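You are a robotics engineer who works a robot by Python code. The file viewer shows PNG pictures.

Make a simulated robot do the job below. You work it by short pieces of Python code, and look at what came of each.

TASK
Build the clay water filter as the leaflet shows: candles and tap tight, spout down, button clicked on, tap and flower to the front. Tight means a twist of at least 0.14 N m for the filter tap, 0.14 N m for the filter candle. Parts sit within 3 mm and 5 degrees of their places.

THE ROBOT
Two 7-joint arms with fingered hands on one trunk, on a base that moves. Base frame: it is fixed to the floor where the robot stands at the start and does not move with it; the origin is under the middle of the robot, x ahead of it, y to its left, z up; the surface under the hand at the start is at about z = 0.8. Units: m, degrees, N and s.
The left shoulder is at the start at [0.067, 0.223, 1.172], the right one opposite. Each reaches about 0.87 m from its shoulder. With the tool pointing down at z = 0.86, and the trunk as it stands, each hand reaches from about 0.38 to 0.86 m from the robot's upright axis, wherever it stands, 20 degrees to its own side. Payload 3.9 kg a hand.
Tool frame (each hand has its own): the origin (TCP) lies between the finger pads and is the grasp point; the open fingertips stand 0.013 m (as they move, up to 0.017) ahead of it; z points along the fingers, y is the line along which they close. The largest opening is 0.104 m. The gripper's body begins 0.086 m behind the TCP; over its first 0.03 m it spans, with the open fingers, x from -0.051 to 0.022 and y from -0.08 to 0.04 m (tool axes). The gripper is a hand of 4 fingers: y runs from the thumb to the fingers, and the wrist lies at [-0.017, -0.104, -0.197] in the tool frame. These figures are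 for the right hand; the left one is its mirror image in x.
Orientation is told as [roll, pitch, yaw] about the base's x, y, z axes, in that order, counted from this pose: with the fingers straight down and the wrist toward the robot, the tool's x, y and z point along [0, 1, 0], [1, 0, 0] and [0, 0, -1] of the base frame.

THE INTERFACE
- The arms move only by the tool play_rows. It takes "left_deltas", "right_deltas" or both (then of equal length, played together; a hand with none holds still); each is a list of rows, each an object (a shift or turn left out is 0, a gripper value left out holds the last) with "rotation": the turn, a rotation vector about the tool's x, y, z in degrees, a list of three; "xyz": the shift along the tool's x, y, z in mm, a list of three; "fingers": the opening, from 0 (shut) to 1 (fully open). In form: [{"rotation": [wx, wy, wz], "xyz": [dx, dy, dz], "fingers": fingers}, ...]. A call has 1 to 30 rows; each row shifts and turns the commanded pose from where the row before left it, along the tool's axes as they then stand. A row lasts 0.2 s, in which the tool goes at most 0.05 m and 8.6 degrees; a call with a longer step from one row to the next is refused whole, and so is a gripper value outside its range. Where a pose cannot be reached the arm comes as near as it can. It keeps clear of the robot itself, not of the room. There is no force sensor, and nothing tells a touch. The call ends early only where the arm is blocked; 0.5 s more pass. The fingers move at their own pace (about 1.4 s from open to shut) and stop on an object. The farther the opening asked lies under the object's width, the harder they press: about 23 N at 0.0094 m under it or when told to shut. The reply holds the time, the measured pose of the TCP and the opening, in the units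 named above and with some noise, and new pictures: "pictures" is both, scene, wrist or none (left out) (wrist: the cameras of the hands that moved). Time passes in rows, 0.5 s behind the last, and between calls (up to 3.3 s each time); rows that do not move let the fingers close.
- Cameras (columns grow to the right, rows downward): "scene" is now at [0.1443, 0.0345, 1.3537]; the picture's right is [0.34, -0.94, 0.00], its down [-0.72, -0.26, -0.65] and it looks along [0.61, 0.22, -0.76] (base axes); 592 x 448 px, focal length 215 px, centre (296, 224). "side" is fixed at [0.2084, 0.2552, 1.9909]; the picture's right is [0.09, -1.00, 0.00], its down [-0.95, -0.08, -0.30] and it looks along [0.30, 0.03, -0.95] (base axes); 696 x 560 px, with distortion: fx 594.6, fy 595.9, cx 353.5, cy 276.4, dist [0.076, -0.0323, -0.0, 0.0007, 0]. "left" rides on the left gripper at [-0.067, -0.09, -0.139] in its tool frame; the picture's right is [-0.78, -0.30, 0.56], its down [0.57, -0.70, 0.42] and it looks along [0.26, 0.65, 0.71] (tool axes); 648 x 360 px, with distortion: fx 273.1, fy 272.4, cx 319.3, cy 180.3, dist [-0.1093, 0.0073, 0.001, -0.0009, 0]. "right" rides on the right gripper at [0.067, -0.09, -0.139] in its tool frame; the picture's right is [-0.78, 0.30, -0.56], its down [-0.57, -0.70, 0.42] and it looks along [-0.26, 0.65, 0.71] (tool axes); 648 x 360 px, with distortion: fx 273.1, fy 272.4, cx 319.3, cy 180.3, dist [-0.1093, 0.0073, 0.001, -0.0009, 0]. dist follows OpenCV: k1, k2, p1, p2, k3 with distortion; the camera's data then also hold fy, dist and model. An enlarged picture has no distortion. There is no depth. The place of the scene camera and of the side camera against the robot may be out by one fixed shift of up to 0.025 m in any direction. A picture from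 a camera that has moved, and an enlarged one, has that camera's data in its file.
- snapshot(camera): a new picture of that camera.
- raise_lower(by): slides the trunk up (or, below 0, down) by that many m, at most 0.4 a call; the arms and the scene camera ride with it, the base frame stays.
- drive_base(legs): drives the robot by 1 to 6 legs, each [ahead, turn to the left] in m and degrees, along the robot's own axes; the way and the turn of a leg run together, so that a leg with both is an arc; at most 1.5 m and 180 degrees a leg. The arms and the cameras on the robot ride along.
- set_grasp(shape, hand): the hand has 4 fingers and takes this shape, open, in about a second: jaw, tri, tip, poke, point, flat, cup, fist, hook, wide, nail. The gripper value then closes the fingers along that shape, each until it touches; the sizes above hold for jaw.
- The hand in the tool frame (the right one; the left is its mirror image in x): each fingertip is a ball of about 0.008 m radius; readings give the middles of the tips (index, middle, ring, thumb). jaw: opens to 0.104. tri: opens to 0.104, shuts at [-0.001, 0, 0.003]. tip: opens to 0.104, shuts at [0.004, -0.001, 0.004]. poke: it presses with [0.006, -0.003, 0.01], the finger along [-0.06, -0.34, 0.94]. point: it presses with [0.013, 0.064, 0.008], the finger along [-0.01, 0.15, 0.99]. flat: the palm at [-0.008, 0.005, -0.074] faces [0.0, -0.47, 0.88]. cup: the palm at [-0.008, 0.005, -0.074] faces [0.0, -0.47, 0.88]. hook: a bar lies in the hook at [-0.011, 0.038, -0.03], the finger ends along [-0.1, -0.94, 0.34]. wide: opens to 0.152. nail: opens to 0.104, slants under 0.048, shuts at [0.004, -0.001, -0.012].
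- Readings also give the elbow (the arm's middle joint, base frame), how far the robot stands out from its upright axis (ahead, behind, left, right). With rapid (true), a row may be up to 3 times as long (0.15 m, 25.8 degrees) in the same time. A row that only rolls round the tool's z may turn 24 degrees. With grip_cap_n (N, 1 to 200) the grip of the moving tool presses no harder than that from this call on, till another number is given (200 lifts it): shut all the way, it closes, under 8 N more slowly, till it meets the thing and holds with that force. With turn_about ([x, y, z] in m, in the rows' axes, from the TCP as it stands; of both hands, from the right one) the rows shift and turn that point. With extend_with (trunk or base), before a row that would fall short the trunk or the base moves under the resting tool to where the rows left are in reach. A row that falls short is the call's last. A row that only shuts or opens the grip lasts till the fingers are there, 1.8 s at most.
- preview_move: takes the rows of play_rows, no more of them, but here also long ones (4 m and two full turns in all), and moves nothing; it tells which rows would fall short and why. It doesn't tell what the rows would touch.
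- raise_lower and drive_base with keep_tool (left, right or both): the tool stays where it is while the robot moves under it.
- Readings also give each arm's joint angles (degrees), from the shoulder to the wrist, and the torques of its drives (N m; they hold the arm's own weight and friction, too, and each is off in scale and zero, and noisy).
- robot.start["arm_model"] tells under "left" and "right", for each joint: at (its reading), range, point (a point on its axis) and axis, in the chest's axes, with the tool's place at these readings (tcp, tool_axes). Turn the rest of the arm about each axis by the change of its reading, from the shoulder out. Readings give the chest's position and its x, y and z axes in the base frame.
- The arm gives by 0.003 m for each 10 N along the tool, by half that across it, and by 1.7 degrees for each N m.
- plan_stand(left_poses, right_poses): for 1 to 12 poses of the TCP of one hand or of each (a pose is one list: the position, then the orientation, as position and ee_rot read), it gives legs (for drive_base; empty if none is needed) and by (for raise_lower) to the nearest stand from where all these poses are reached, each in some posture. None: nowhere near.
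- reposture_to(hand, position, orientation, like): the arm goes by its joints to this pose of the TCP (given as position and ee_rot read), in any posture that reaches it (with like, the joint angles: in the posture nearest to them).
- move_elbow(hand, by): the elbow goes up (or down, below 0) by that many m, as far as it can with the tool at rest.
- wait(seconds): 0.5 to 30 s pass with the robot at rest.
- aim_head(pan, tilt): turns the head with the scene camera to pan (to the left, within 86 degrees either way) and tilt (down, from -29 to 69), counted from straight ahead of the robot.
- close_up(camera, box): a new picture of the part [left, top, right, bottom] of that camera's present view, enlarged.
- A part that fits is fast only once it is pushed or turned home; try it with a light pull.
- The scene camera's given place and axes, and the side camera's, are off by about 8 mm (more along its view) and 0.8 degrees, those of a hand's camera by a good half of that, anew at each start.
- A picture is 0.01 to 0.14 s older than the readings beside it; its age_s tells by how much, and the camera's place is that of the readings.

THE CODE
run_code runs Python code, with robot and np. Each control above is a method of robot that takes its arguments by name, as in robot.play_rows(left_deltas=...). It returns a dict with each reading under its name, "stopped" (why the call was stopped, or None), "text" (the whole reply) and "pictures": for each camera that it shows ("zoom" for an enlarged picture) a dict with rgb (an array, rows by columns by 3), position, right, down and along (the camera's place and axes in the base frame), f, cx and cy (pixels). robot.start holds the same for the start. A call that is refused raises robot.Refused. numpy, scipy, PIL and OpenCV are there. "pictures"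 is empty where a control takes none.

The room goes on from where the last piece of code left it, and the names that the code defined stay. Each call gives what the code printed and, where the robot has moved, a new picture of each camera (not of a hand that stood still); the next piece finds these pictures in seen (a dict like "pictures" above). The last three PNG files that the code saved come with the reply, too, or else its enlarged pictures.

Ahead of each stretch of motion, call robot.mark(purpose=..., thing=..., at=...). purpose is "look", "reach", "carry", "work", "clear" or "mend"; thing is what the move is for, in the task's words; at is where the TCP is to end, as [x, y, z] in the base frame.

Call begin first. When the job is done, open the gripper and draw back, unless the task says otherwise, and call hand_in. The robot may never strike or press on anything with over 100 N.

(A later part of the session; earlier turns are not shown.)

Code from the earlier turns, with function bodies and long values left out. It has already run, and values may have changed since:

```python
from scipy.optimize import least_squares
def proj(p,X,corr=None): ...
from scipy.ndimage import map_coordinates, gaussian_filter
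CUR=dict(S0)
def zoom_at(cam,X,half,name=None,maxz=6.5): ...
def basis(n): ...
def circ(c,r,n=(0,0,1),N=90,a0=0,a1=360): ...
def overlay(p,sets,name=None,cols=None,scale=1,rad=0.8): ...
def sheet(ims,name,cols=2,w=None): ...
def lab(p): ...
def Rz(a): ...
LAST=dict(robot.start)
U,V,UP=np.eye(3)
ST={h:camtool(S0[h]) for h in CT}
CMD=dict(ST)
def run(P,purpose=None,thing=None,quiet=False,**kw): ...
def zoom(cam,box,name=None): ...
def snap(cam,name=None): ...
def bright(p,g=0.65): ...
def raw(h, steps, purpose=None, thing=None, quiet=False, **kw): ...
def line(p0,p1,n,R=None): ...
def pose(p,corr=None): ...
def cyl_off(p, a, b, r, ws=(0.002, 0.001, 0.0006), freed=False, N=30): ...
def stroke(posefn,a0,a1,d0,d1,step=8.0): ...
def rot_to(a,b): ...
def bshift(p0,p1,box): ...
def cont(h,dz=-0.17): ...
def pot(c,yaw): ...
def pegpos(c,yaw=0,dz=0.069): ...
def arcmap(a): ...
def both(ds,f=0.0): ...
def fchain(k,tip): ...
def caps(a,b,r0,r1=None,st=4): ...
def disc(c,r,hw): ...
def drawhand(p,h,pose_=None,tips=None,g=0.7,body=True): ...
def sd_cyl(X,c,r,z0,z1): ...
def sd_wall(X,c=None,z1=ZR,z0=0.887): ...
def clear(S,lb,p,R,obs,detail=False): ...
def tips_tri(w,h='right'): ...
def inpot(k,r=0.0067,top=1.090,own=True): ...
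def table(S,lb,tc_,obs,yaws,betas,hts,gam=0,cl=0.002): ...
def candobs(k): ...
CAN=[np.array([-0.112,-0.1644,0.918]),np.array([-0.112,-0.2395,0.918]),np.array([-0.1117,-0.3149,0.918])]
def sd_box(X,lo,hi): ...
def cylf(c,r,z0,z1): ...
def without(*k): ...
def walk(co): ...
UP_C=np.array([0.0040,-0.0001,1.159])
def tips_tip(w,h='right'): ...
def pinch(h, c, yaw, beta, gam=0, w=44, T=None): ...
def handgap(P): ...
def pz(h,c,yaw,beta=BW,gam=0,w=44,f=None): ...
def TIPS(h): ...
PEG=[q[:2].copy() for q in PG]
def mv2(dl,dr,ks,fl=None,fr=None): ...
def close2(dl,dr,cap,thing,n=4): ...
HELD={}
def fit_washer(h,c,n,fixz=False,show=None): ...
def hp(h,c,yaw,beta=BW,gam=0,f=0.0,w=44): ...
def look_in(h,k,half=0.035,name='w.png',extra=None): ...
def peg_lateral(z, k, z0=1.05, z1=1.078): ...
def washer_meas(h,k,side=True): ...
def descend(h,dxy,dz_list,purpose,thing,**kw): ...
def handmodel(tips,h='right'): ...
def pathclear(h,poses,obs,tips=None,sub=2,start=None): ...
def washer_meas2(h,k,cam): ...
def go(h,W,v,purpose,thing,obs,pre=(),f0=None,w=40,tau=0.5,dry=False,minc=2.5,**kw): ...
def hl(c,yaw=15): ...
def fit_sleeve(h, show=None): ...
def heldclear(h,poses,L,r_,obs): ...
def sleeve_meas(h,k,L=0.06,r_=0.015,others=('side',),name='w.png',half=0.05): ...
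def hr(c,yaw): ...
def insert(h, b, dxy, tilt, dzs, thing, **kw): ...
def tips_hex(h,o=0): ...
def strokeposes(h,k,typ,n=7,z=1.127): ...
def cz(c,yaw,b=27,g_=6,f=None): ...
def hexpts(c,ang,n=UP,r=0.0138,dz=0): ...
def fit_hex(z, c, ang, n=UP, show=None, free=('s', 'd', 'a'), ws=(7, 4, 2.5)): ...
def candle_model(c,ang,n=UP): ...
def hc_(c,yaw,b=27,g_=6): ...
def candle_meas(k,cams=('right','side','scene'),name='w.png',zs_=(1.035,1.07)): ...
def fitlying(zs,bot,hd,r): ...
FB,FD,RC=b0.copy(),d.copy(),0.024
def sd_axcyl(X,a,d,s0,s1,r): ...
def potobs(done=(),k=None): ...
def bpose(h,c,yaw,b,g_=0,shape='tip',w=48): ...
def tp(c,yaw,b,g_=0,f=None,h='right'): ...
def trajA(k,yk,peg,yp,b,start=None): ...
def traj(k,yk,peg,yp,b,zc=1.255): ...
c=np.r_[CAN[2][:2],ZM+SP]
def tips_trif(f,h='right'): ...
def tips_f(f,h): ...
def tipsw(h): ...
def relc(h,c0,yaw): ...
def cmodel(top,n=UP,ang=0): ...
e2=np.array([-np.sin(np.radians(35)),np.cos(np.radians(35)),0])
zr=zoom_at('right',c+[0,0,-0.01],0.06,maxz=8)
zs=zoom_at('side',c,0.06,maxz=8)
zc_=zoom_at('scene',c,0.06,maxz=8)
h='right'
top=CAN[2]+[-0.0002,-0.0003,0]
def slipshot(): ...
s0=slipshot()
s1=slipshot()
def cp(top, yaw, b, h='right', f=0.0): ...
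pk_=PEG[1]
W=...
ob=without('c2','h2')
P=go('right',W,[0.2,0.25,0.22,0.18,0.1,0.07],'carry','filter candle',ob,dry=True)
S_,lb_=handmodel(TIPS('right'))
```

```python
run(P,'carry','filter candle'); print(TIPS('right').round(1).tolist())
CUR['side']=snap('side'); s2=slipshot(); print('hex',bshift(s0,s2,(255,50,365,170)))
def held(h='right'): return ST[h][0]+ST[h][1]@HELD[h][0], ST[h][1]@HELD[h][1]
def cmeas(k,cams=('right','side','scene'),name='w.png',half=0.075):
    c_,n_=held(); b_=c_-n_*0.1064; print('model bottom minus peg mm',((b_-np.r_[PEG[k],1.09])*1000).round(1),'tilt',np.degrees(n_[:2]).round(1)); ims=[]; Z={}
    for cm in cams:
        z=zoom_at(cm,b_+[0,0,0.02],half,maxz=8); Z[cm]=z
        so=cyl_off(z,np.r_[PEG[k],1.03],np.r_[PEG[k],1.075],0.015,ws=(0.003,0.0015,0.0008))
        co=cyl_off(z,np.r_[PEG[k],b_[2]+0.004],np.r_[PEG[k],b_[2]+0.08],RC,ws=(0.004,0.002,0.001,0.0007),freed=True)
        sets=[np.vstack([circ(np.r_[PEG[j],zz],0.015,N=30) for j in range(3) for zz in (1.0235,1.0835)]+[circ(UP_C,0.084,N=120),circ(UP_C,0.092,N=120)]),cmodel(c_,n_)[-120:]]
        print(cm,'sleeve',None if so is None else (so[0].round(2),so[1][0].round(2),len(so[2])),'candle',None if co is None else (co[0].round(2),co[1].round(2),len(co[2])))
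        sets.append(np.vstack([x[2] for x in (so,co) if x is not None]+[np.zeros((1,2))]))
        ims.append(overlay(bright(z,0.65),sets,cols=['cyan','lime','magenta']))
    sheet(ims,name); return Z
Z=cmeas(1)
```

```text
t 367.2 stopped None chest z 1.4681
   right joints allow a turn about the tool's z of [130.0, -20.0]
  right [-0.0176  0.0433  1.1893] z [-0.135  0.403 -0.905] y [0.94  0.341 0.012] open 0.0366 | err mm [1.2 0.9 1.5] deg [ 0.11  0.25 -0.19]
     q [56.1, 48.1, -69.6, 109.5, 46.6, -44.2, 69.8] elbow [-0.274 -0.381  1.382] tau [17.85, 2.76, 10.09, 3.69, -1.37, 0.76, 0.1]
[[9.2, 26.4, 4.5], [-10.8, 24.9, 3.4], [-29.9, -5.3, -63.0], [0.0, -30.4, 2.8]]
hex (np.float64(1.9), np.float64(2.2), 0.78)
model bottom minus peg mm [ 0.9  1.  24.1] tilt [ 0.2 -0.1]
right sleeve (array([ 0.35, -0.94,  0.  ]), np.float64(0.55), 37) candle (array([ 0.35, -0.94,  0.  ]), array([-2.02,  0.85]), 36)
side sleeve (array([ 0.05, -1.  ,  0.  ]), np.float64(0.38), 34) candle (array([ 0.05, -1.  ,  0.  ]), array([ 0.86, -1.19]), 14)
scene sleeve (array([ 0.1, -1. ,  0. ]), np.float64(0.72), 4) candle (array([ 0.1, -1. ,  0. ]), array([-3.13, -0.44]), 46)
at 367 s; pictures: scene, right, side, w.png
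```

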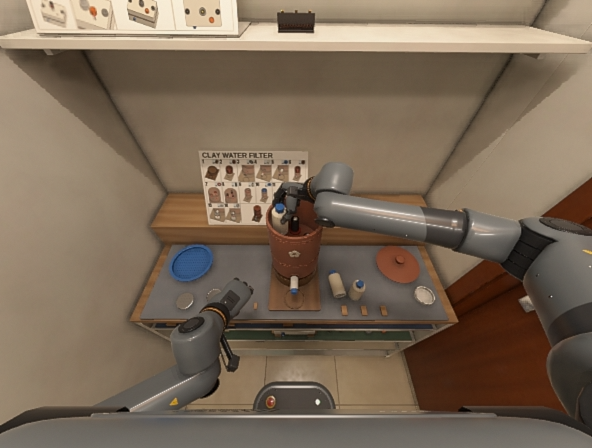

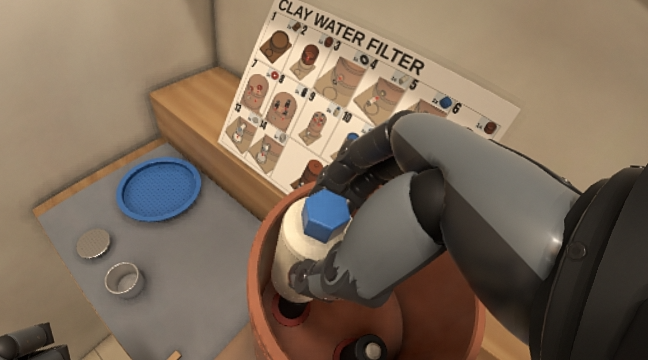

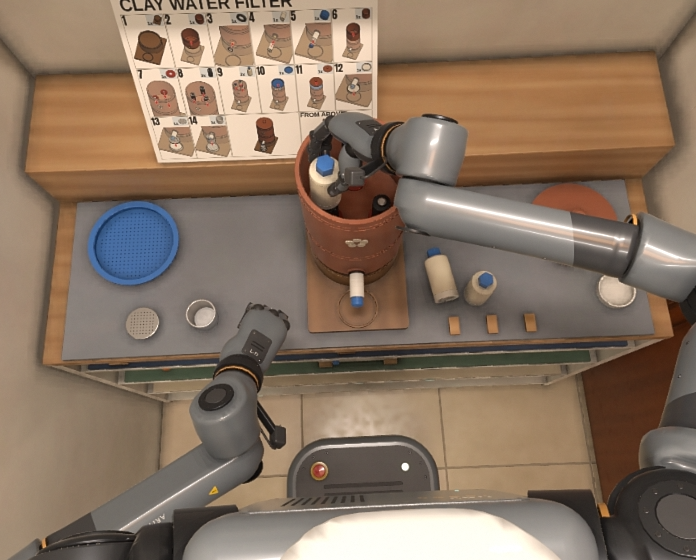

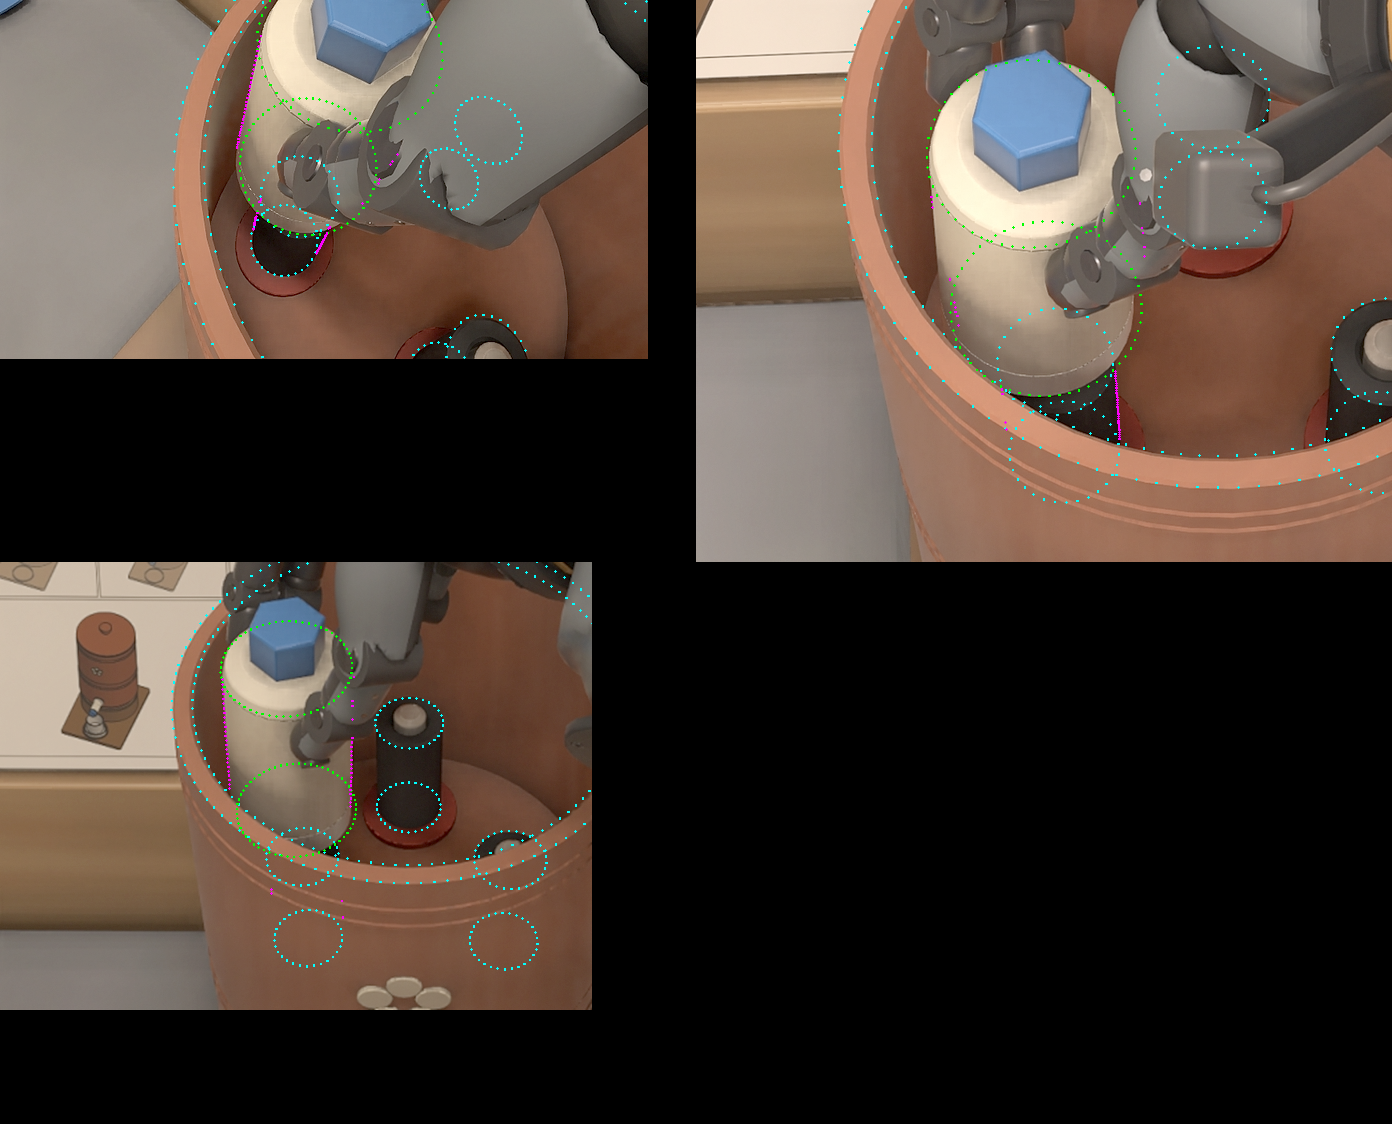

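```python
def cand_pts(z,top,n,ang,hexon=True):
    # visible edge points of the candle and their outward directions
    R,t=pose(z); b=top-n*0.1064; o=t-b; o-=n*(o@n); D=np.linalg.norm(o); o/=D; s=np.cross(n,o); X=[];N=[]
    for sg in (1,-1):
        nr=o*RC/D+sg*s*np.sqrt(1-(RC/D)**2)
        for k in np.linspace(0.003,0.078,22): X.append(b+n*k+RC*nr); N.append(nr)
    for a in np.radians(np.linspace(-70,70,18)):
        e=o*np.cos(a)+s*np.sin(a); X.append(b+n*0.0005+e*0.0238); N.append(e-n); X.append(b+n*SSH+e*RC); N.append(e-n)
    if hexon:
        H=hexpts(top,ang,n,dz=0.0005)
        for x in H[::2]: X.append(x); v=x-top; N.append(v/np.linalg.norm(v))
    return np.array(X),np.array(N)
SSH=0.0825
def fit_candle(zs,top,n,ang,ws=(0.003,0.0015,0.0008,0.0005),prior=(0.15,0.3)):
    x=np.zeros(6); n=np.array(n,float); e1,e2_,_=basis(n)
    def geo(x): nn=n+(e1*x[3]+e2_*x[4])*np.pi/180; nn/=np.linalg.norm(nn); return top-n*0.035+x[:3]*0.001+nn*0.035,nn,ang+x[5]
    for w in ws:
        obs=[]
        for z in zs:
            X,N=cand_pts(z,*geo(x)); R,t=pose(z); L=lab(z); H,W=L.shape[:2]; uv=proj(z,X); k=z['f']/((X-t)@R[:,2])
            nn=proj(z,X+N*0.0005)-uv; nn/=np.linalg.norm(nn,axis=1,keepdims=True); ss=np.linspace(-1,1,41); Pn=uv[:,None]+nn[:,None]*(ss[None,:,None]*(w*k)[:,None,None])
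            ok=(Pn[...,0].min(1)>1)&(Pn[...,0].max(1)<W-2)&(Pn[...,1].min(1)>1)&(Pn[...,1].max(1)<H-2)
            V=np.stack([map_coordinates(L[...,j],[Pn[...,1],Pn[...,0]],order=1,mode='nearest') for j in range(3)],-1)
            G=np.linalg.norm(np.gradient(V,axis=1)*[1,1.5,1.5],axis=-1)/(w*k/20)[:,None]; G=gaussian_filter(G,(0,1.2))*(1-0.5*ss**2); i=G.argmax(1); ok&=(i>0)&(i<40)&(G.max(1)>0.8)
            obs.append((z,ok,Pn[np.arange(len(i)),i],nn,k))
        def res(x):
            r=[(((proj(z,cand_pts(z,*geo(x))[0])-E)*nn).sum(1)/k*1000)[ok] for z,ok,E,nn,k in obs]
            return np.r_[np.concatenate(r),x[:3]*prior[0]*0.3,x[3:5]*prior[1]*0.1]
        o=least_squares(res,x,loss='cauchy',f_scale=max(0.15,w*200)); x=o.x
    return (*geo(x),int((np.abs(o.fun)<0.25).sum()),len(o.fun))
def showc(zs,top,n,ang,name='w.png',extra=()):
    sheet([overlay(bright(z,0.65),[cand_pts(z,top,n,ang)[0]]+list(extra)) for z in zs],name)
c_,n_=held(); n0=n_+[0,-0.035,0]; n0/=np.linalg.norm(n0)
# reference: the same fit on the standing candle just after closing
for zz in ([zs],[zc_],[zs,zc_],[zr],[zr,zs,zc_]):
    T_,N_,A_,k1,k2=fit_candle(zz,CAN[2],UP,0); print('ref',[z['cam'] for z in zz],((T_-CAN[2])*1000).round(1),np.degrees(N_[:2]).round(2),round(A_,1),k1,k2)
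for cs in (['side'],['scene'],['side','scene'],['right'],['right','side','scene']):
    T_,N_,A_,k1,k2=fit_candle([Z[c] for c in cs],c_+[0,-0.0012,0],n0,-15); B_=T_-N_*0.1064
    print(cs,'top',((T_-np.r_[PEG[1],1.219])*1000).round(1),'bottom',((B_[:2]-PEG[1])*1000).round(1),np.degrees(N_[:2]).round(2),round(A_,1),k1,k2)
showc(list(Z.values()),T_,N_,A_)
```

```text
ref ['side'] [-0.6  0.6  1.5] [-0.32  0.27] 5.5 82 112
ref ['scene'] [-0.5  0.1  0.5] [ 0.32 -0.29] -3.4 105 115
ref ['side', 'scene'] [ 0.1 -0.5 -1.6] [-0.26  0.07] 1.0 184 223
ref ['right'] [-0.4 -1.6  0.6] [-0.58 -0.65] -0.9 86 98
ref ['right', 'side', 'scene'] [ 0.3 -0.6 -1.4] [-0.11  0.03] -4.4 243 317
['side'] top [-1.8 -0.6  7.8] bottom [-2.2  2.9] [ 0.2  -1.85] -5.1 88 109
['scene'] top [ 0.2 -0.3  2.8] bottom [-0.8  3. ] [ 0.51 -1.81] -16.4 92 106
['side', 'scene'] top [ 1.8 -0.2  1.2] bottom [0.5 3.2] [ 0.67 -1.79] -16.4 176 208
['right'] top [ 0.8 -1.7  1.8] bottom [0.1 2.6] [ 0.37 -2.33] -46.0 73 82
['right', 'side', 'scene'] top [ 2.2 -0.2  0.5] bottom [0.8 3.1] [ 0.75 -1.79] -16.0 231 283
at 367 s; pictures: w.png
```

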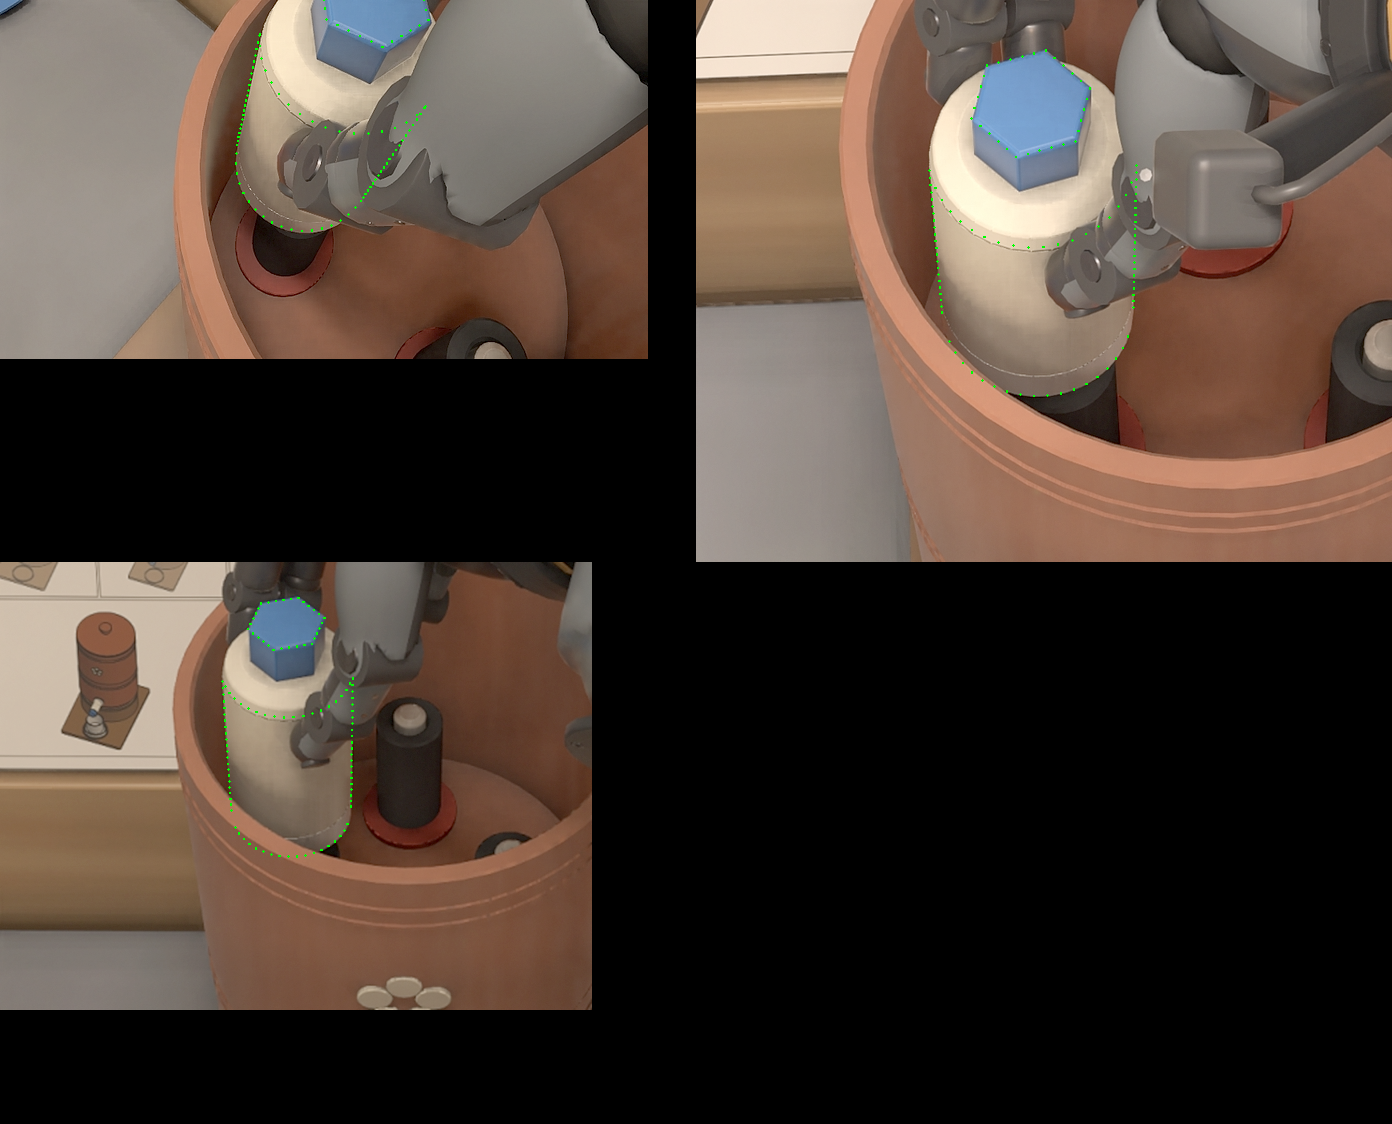

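```python
HELD['right']=(ST['right'][1].T@(T_-ST['right'][0]),ST['right'][1].T@N_)
bcmd=CMD['right'][0]+(B_-ST['right'][0])
r=insert('right',bcmd,(-0.55,-3.0),(0.75,-1.8),[3,10,18,23,24.5],'filter candle')
CUR['side']=snap('side')
def cm2(k,ang,half=0.07,dz=0.045):
    c_,n_=held(); b_=c_-n_*0.1064; print('model bottom',((b_-np.r_[PEG[k],1.0235])*1000).round(1),'tilt',np.degrees(n_[:2]).round(2))
    Z={cm:zoom_at(cm,b_+[0,0,dz],half,maxz=8) for cm in ('right','side','scene')}
    for cs in (['side','scene'],['right','side','scene']):
        T_,N_,A_,k1,k2=fit_candle([Z[c] for c in cs],c_,n_,ang); B_=T_-N_*0.1064
        print(cs,'top',((T_-np.r_[PEG[k],1.13])*1000).round(1),'bottom',((B_[:2]-PEG[k])*1000).round(1),np.degrees(N_[:2]).round(2),round(A_,1),k1,k2)
    showc(list(Z.values()),T_,N_,A_,extra=[np.vstack([circ(np.r_[PEG[k],zz],0.015,N=30) for zz in (1.0235,1.0835)])]); return Z,T_,N_,A_
Z,T_,N_,A_=cm2(1,-16)
```

```text
clearance (13.5, 'wall', 'ttip', 4)
t 368.7 stopped None chest z 1.4667
   right joints allow a turn about the tool's z of [140.0, -30.0]
  right [-0.0201  0.0432  1.166 ] z [-0.117  0.378 -0.918] y [0.94  0.339 0.02 ] open 0.0366 | err mm [0.2 1.3 2.6] deg [ 0.35 -0.07 -0.29]
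     q [55.0, 47.1, -72.0, 108.2, 42.0, -43.2, 71.4] elbow [-0.277 -0.375  1.372] tau [18.09, 2.96, 9.98, 3.16, -1.21, 0.78, 0.07]
   tips [[9.2, 26.4, 4.5], [-10.8, 24.9, 3.4], [-29.9, -5.3, -63.0], [0.0, -30.4, 2.8]]
model bottom [-0.3  0.9 66.4] tilt [-0.31 -0.23]
['side', 'scene'] top [-1.   0.1 65.5] bottom [-0.7  0.8] [-0.15 -0.37] -17.8 155 194
['right', 'side', 'scene'] top [-0.6  0.1 65.1] bottom [-0.4  0.7] [-0.11 -0.32] -18.8 218 275
at 369 s; pictures: scene, right, side, w.png
```

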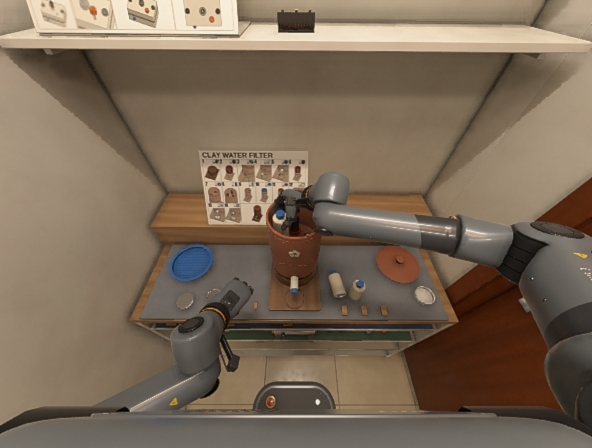

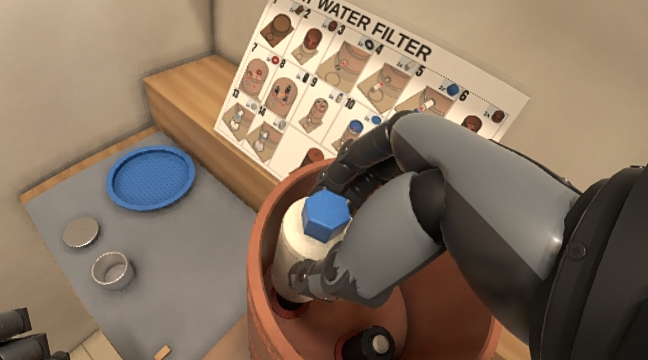

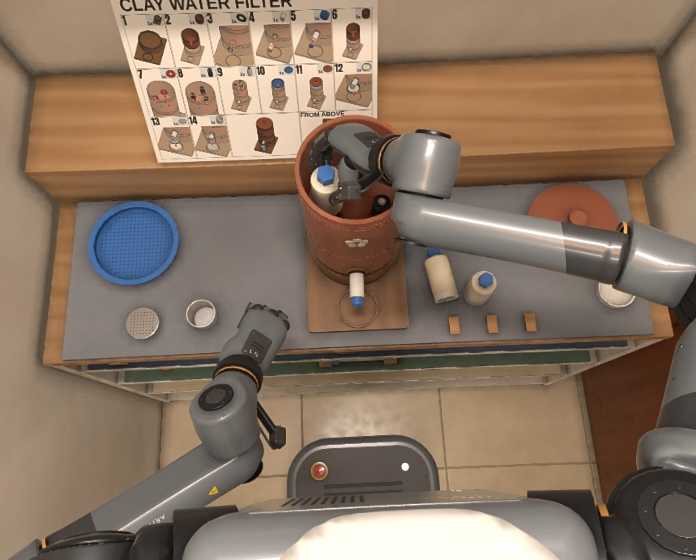

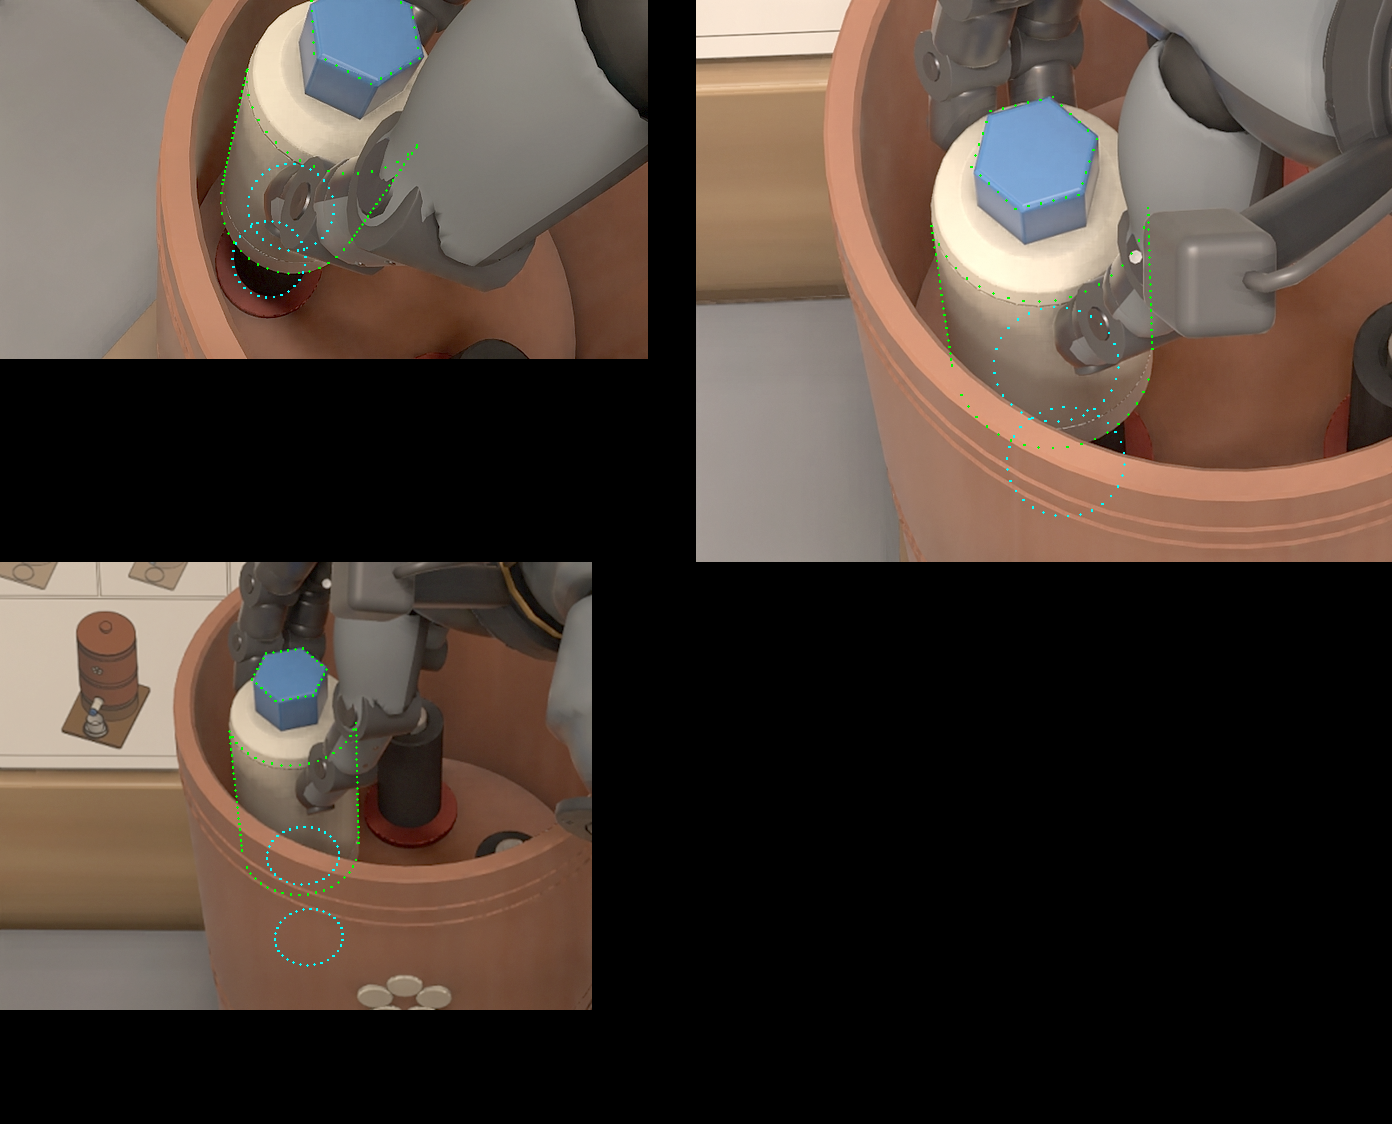

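```python
s3=slipshot(); tq0=np.array(LAST['right_joint torques'])
B_=T_-N_*0.1064; bcmd=CMD['right'][0]+(B_-ST['right'][0])
r=insert('right',bcmd,(0.3,-0.8),(-0.1,-0.3),[1.5,4,7,11,15,19],'filter candle')
s4=slipshot(); print('hex',bshift(s3,s4,(255,50,365,170)),'dtau',(np.array(LAST['right_joint torques'])-tq0).round(2))
CUR['side']=snap('side'); Z,T_,N_,A_=cm2(1,-17)
```

```text
clearance (12.9, 'wall', 'tIP', 5)
t 370.2 stopped None chest z 1.4667
   right joints allow a turn about the tool's z of [140.0, -30.0]
  right [-0.0197  0.0426  1.1447] z [-0.12   0.369 -0.922] y [0.94  0.34  0.014] open 0.0366 | err mm [0.2 1.1 0.3] deg [ 0.1   0.   -0.25]
     q [53.7, 45.5, -72.9, 105.9, 40.2, -42.2, 71.0] elbow [-0.279 -0.374  1.363] tau [17.91, 2.43, 9.16, 4.39, -1.41, 0.69, 0.02]
   tips [[9.2, 26.4, 4.5], [-10.8, 24.9, 3.4], [-29.9, -5.3, -63.0], [0.0, -30.4, 2.8]]
hex (np.float64(0.0), np.float64(0.0), 0.99) dtau [-0.18 -0.53 -0.82  1.23 -0.2  -0.09 -0.05]
model bottom [-0.1 -0.5 45. ] tilt [-0.14  0.33]
['side', 'scene'] top [-0.   0.  46.7] bottom [-1.7 -0.1] [0.88 0.05] -16.4 145 175
['right', 'side', 'scene'] top [ 1.   0.2 45. ] bottom [-0.5 -0.5] [0.82 0.36] -16.1 194 248
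at 370 s; pictures: scene, right, side, w.png
```

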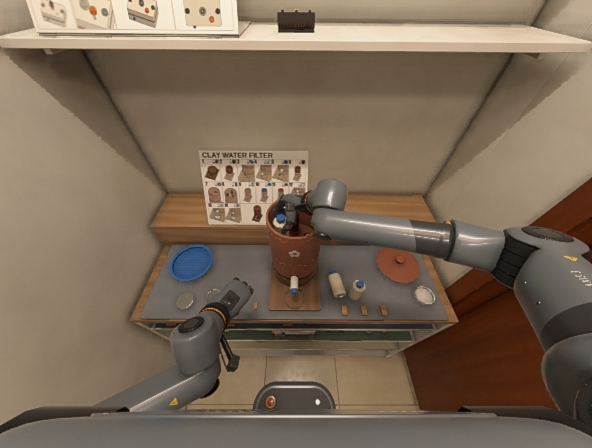

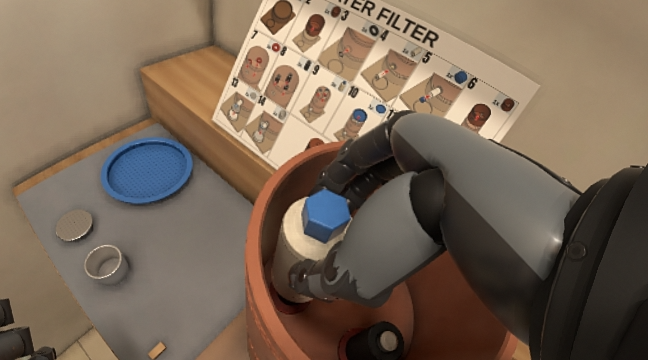

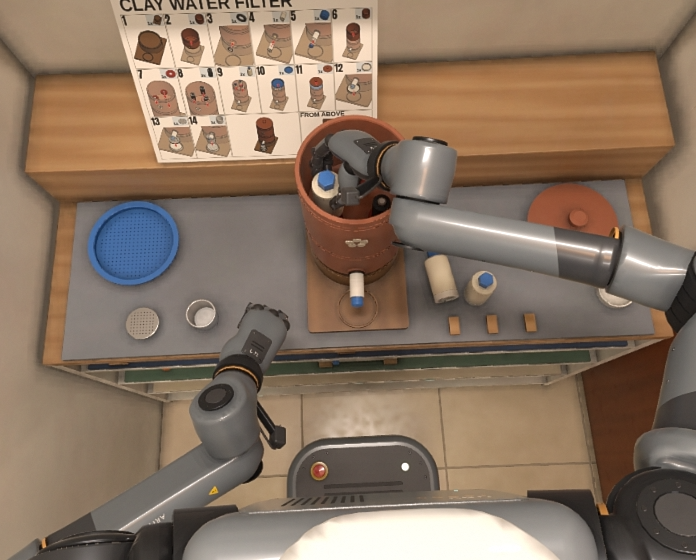

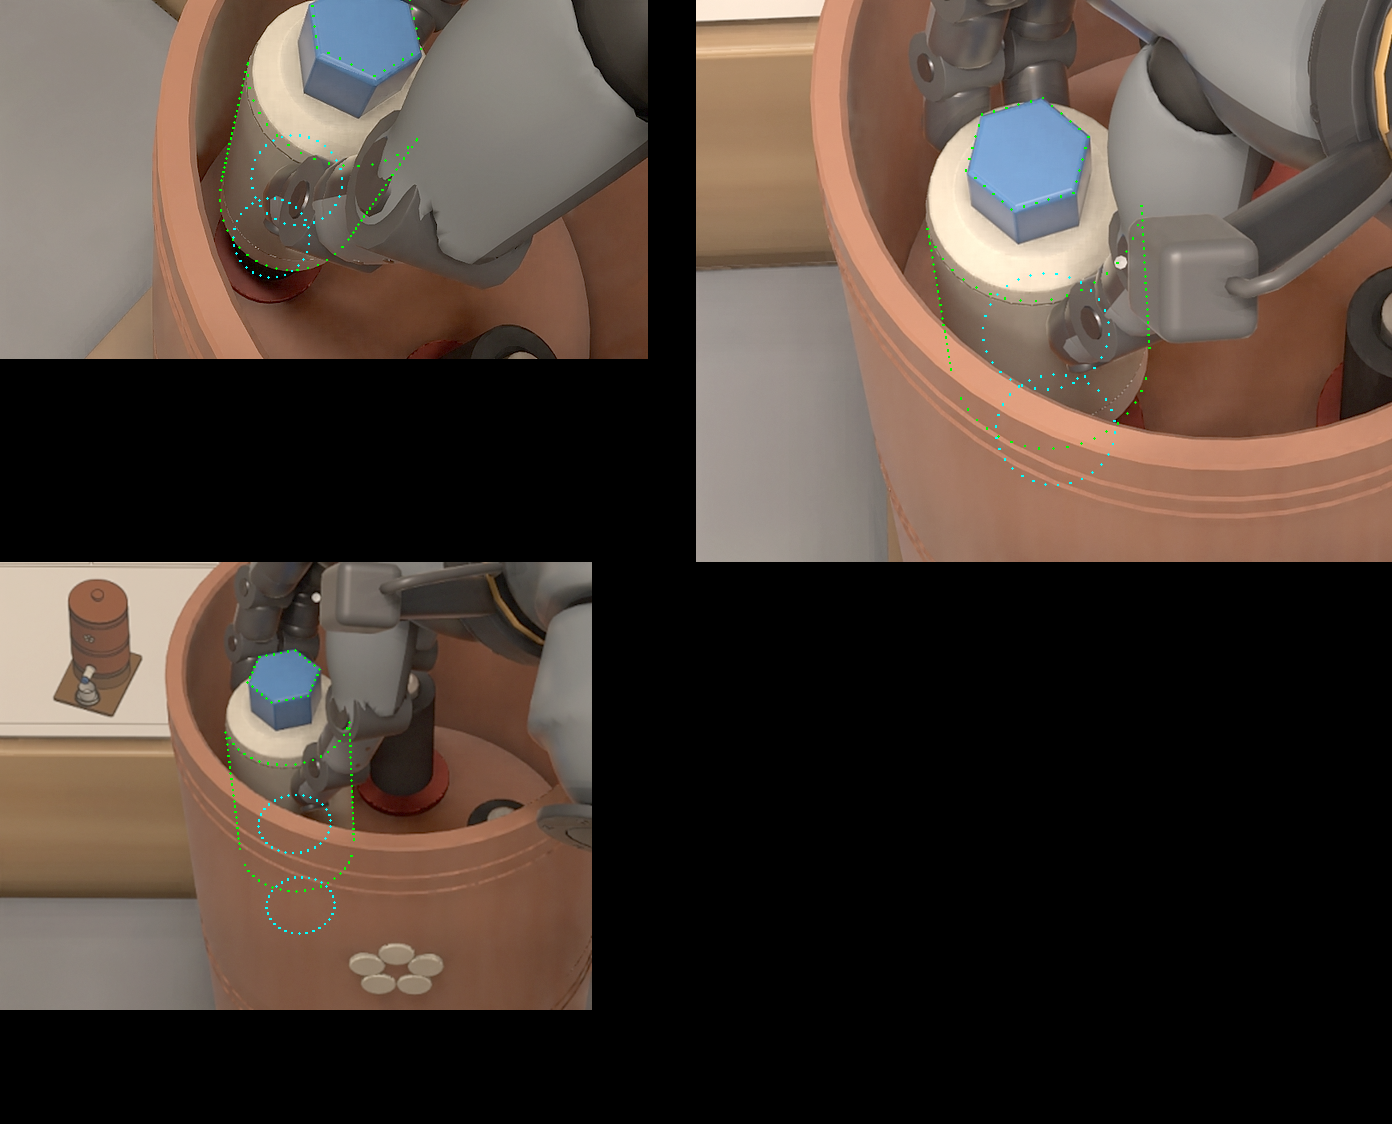

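```python
r=descend('right',(0,0),[3,9,16,23,29,34,37,38],'carry','filter candle')
s5=slipshot(); print('hex',bshift(s3,s5,(255,50,365,170)),'dtau',(np.array(LAST['right_joint torques'])-tq0).round(2))
c_,n_=held(); print('model top',((c_-np.r_[PEG[1],1.13])*1000).round(1))
CUR['side']=snap('side'); Z,T_,N_,A_=cm2(1,-17,dz=0.07)
```

```text
clearance (12.8, 'wall', 'tIP', 0)
t 372.2 stopped None chest z 1.4667
   right joints allow a turn about the tool's z of [150.0, -30.0]
  right [-0.0195  0.0428  1.1071] z [-0.12   0.369 -0.922] y [0.941 0.339 0.014] open 0.0366 | err mm [0.4 1.3 0.7] deg [ 0.07 -0.01 -0.31]
     q [50.4, 42.7, -73.9, 101.5, 36.4, -39.2, 70.6] elbow [-0.284 -0.365  1.345] tau [18.79, 2.16, 9.4, 3.92, -1.31, 0.79, 0.07]
   tips [[9.2, 26.4, 4.5], [-10.8, 24.9, 3.4], [-29.9, -5.3, -63.0], [0.0, -30.4, 2.8]]
hex (np.float64(0.1), np.float64(-0.2), 0.92) dtau [ 0.7  -0.8  -0.58  0.76 -0.1   0.01  0.  ]
model top [-0.2  0.4  7.3]
model bottom [ 0.1 -0.3  7.4] tilt [-0.14  0.35]
['side', 'scene'] top [1.3 0.3 6.6] bottom [1.7 1.6] [-0.19 -0.69] -14.7 109 136
['right', 'side', 'scene'] top [0.2 0.1 7.8] bottom [-0.4 -0.8] [0.33 0.49] -8.5 159 220
at 372 s; pictures: scene, right, side, w.png
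```

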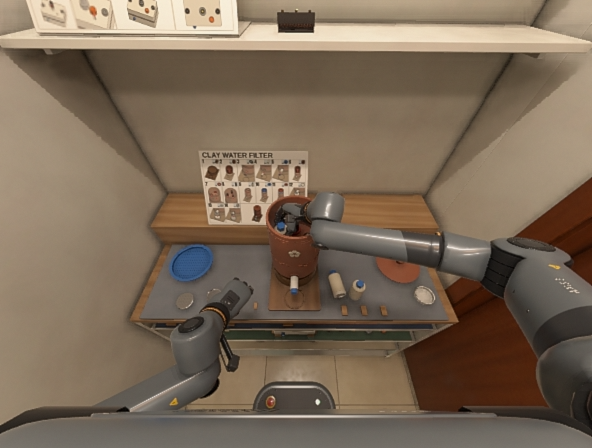

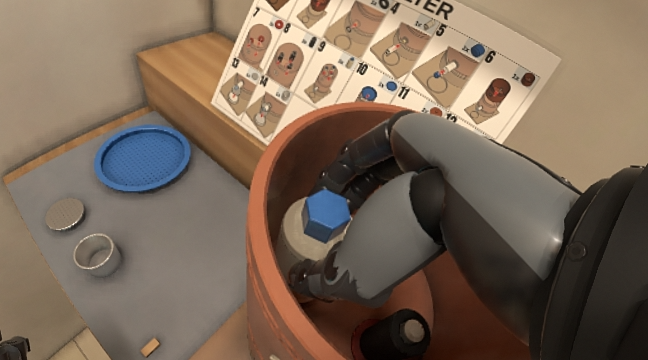

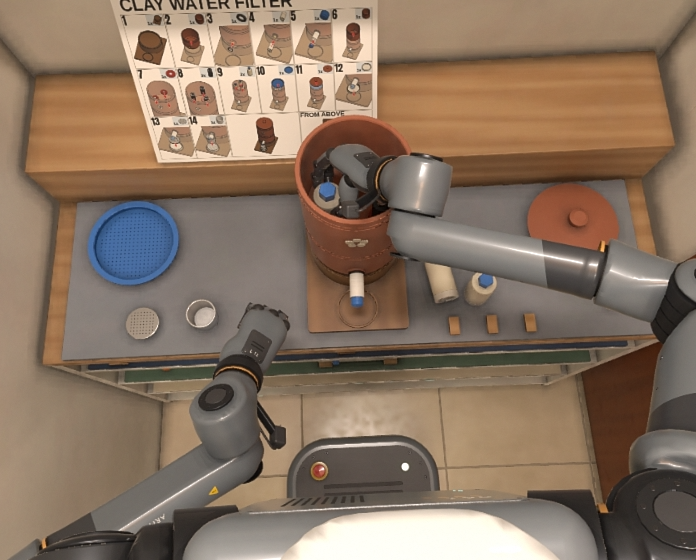

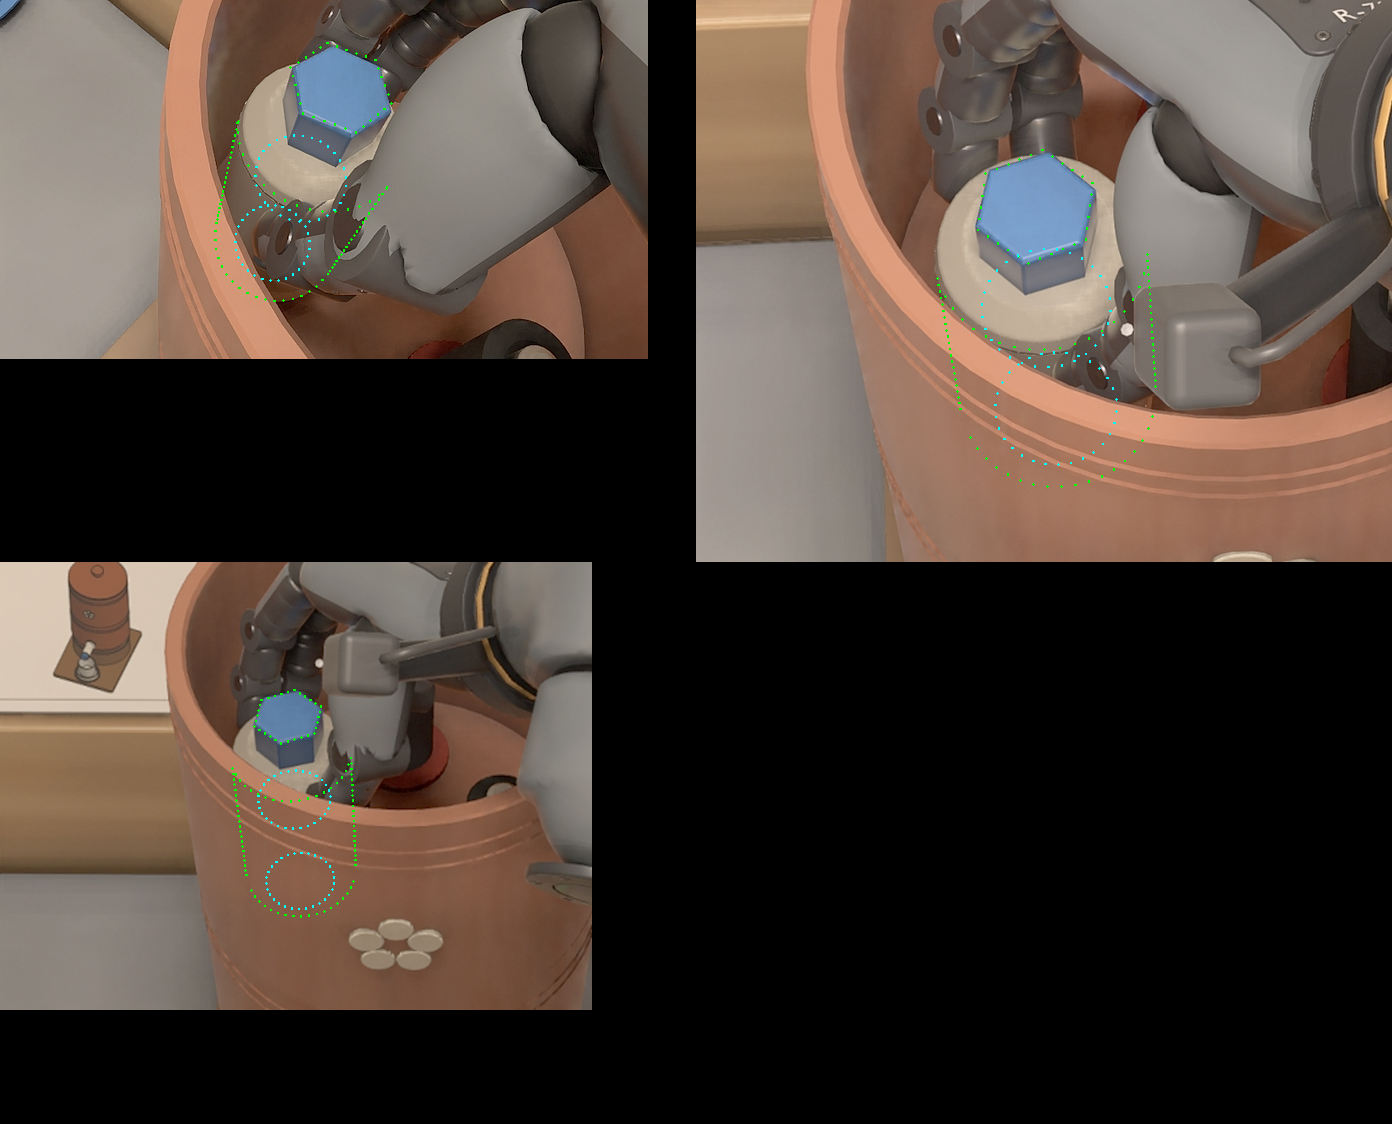

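```python
p_a=ST['right'][0].copy(); tq1=np.array(LAST['right_joint torques'])
r=descend('right',(0,0),[1.2,2.6,4.0],'carry','filter candle')
s6=slipshot(); print('hex',bshift(s5,s6,(255,50,365,170)),'dtau',(np.array(LAST['right_joint torques'])-tq1).round(2),'moved',((ST['right'][0]-p_a)*1000).round(1))
def turnposes(h,ax,a0,a1,dz0=0,dz1=0,base=None):
    p0,R0_=base or CMD[h]; ax=np.r_[ax[:2],0]
    return stroke(lambda d,a:(ax+Rz(a)@(p0-ax)+[0,0,d*0.001],Rz(a)@R0_),a0,a1,dz0,dz1)
S_,lb_=handmodel(TIPS('right')); S2,lb2=handmodel(tips_tri(56))
for a in (0,-10,-15,-20,-25): 
    ax=np.r_[PEG[1],0]; p=ax+Rz(a)@(ST['right'][0]-ax); R=Rz(a)@ST['right'][1]; print(a,clear(S_,lb_,p,R,potobs(k=1),True),clear(S2,lb2,p,R,potobs(k=1),True))
```

```text
clearance (12.8, 'wall', 'tIP', 0)
t 372.9 stopped None chest z 1.4672
   right joints allow a turn about the tool's z of [150.0, -30.0]
  right [-0.02    0.0432  1.1061] z [-0.119  0.371 -0.921] y [0.941 0.338 0.015] open 0.0366 | err mm [-0.2  1.7  3.7] deg [ 0.18 -0.03 -0.37]
     q [50.2, 42.6, -74.0, 101.3, 36.2, -39.0, 70.6] elbow [-0.283 -0.362  1.342] tau [15.87, 2.64, 7.84, 3.44, -1.14, 0.27, -0.12]
   tips [[9.2, 26.4, 4.5], [-10.8, 24.9, 3.4], [-29.9, -5.3, -63.0], [0.0, -30.4, 2.8]]
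hex (np.float64(0.1), np.float64(-0.1), 0.99) dtau [-2.92  0.48 -1.56 -0.48  0.17 -0.52 -0.19] moved [-0.6  0.4 -1. ]
0 (np.float64(11.7), 'wall', 'tIP') (np.float64(10.4), 'wall', 'iDIP')
-10 (np.float64(6.1), 'wall', 'tMCP') (np.float64(4.9), 'wall', 'tMCP')
-15 (np.float64(3.3), 'wall', 'tMCP') (np.float64(2.0), 'wall', 'tMCP')
-20 (np.float64(0.6), 'wall', 'tMCP') (np.float64(-0.8), 'wall', 'tMCP')
-25 (np.float64(-1.9), 'wall', 'tMCP') (np.float64(-3.4), 'wall', 'tMCP')
at 373 s; pictures: scene, side, 1154_zoom.png
```

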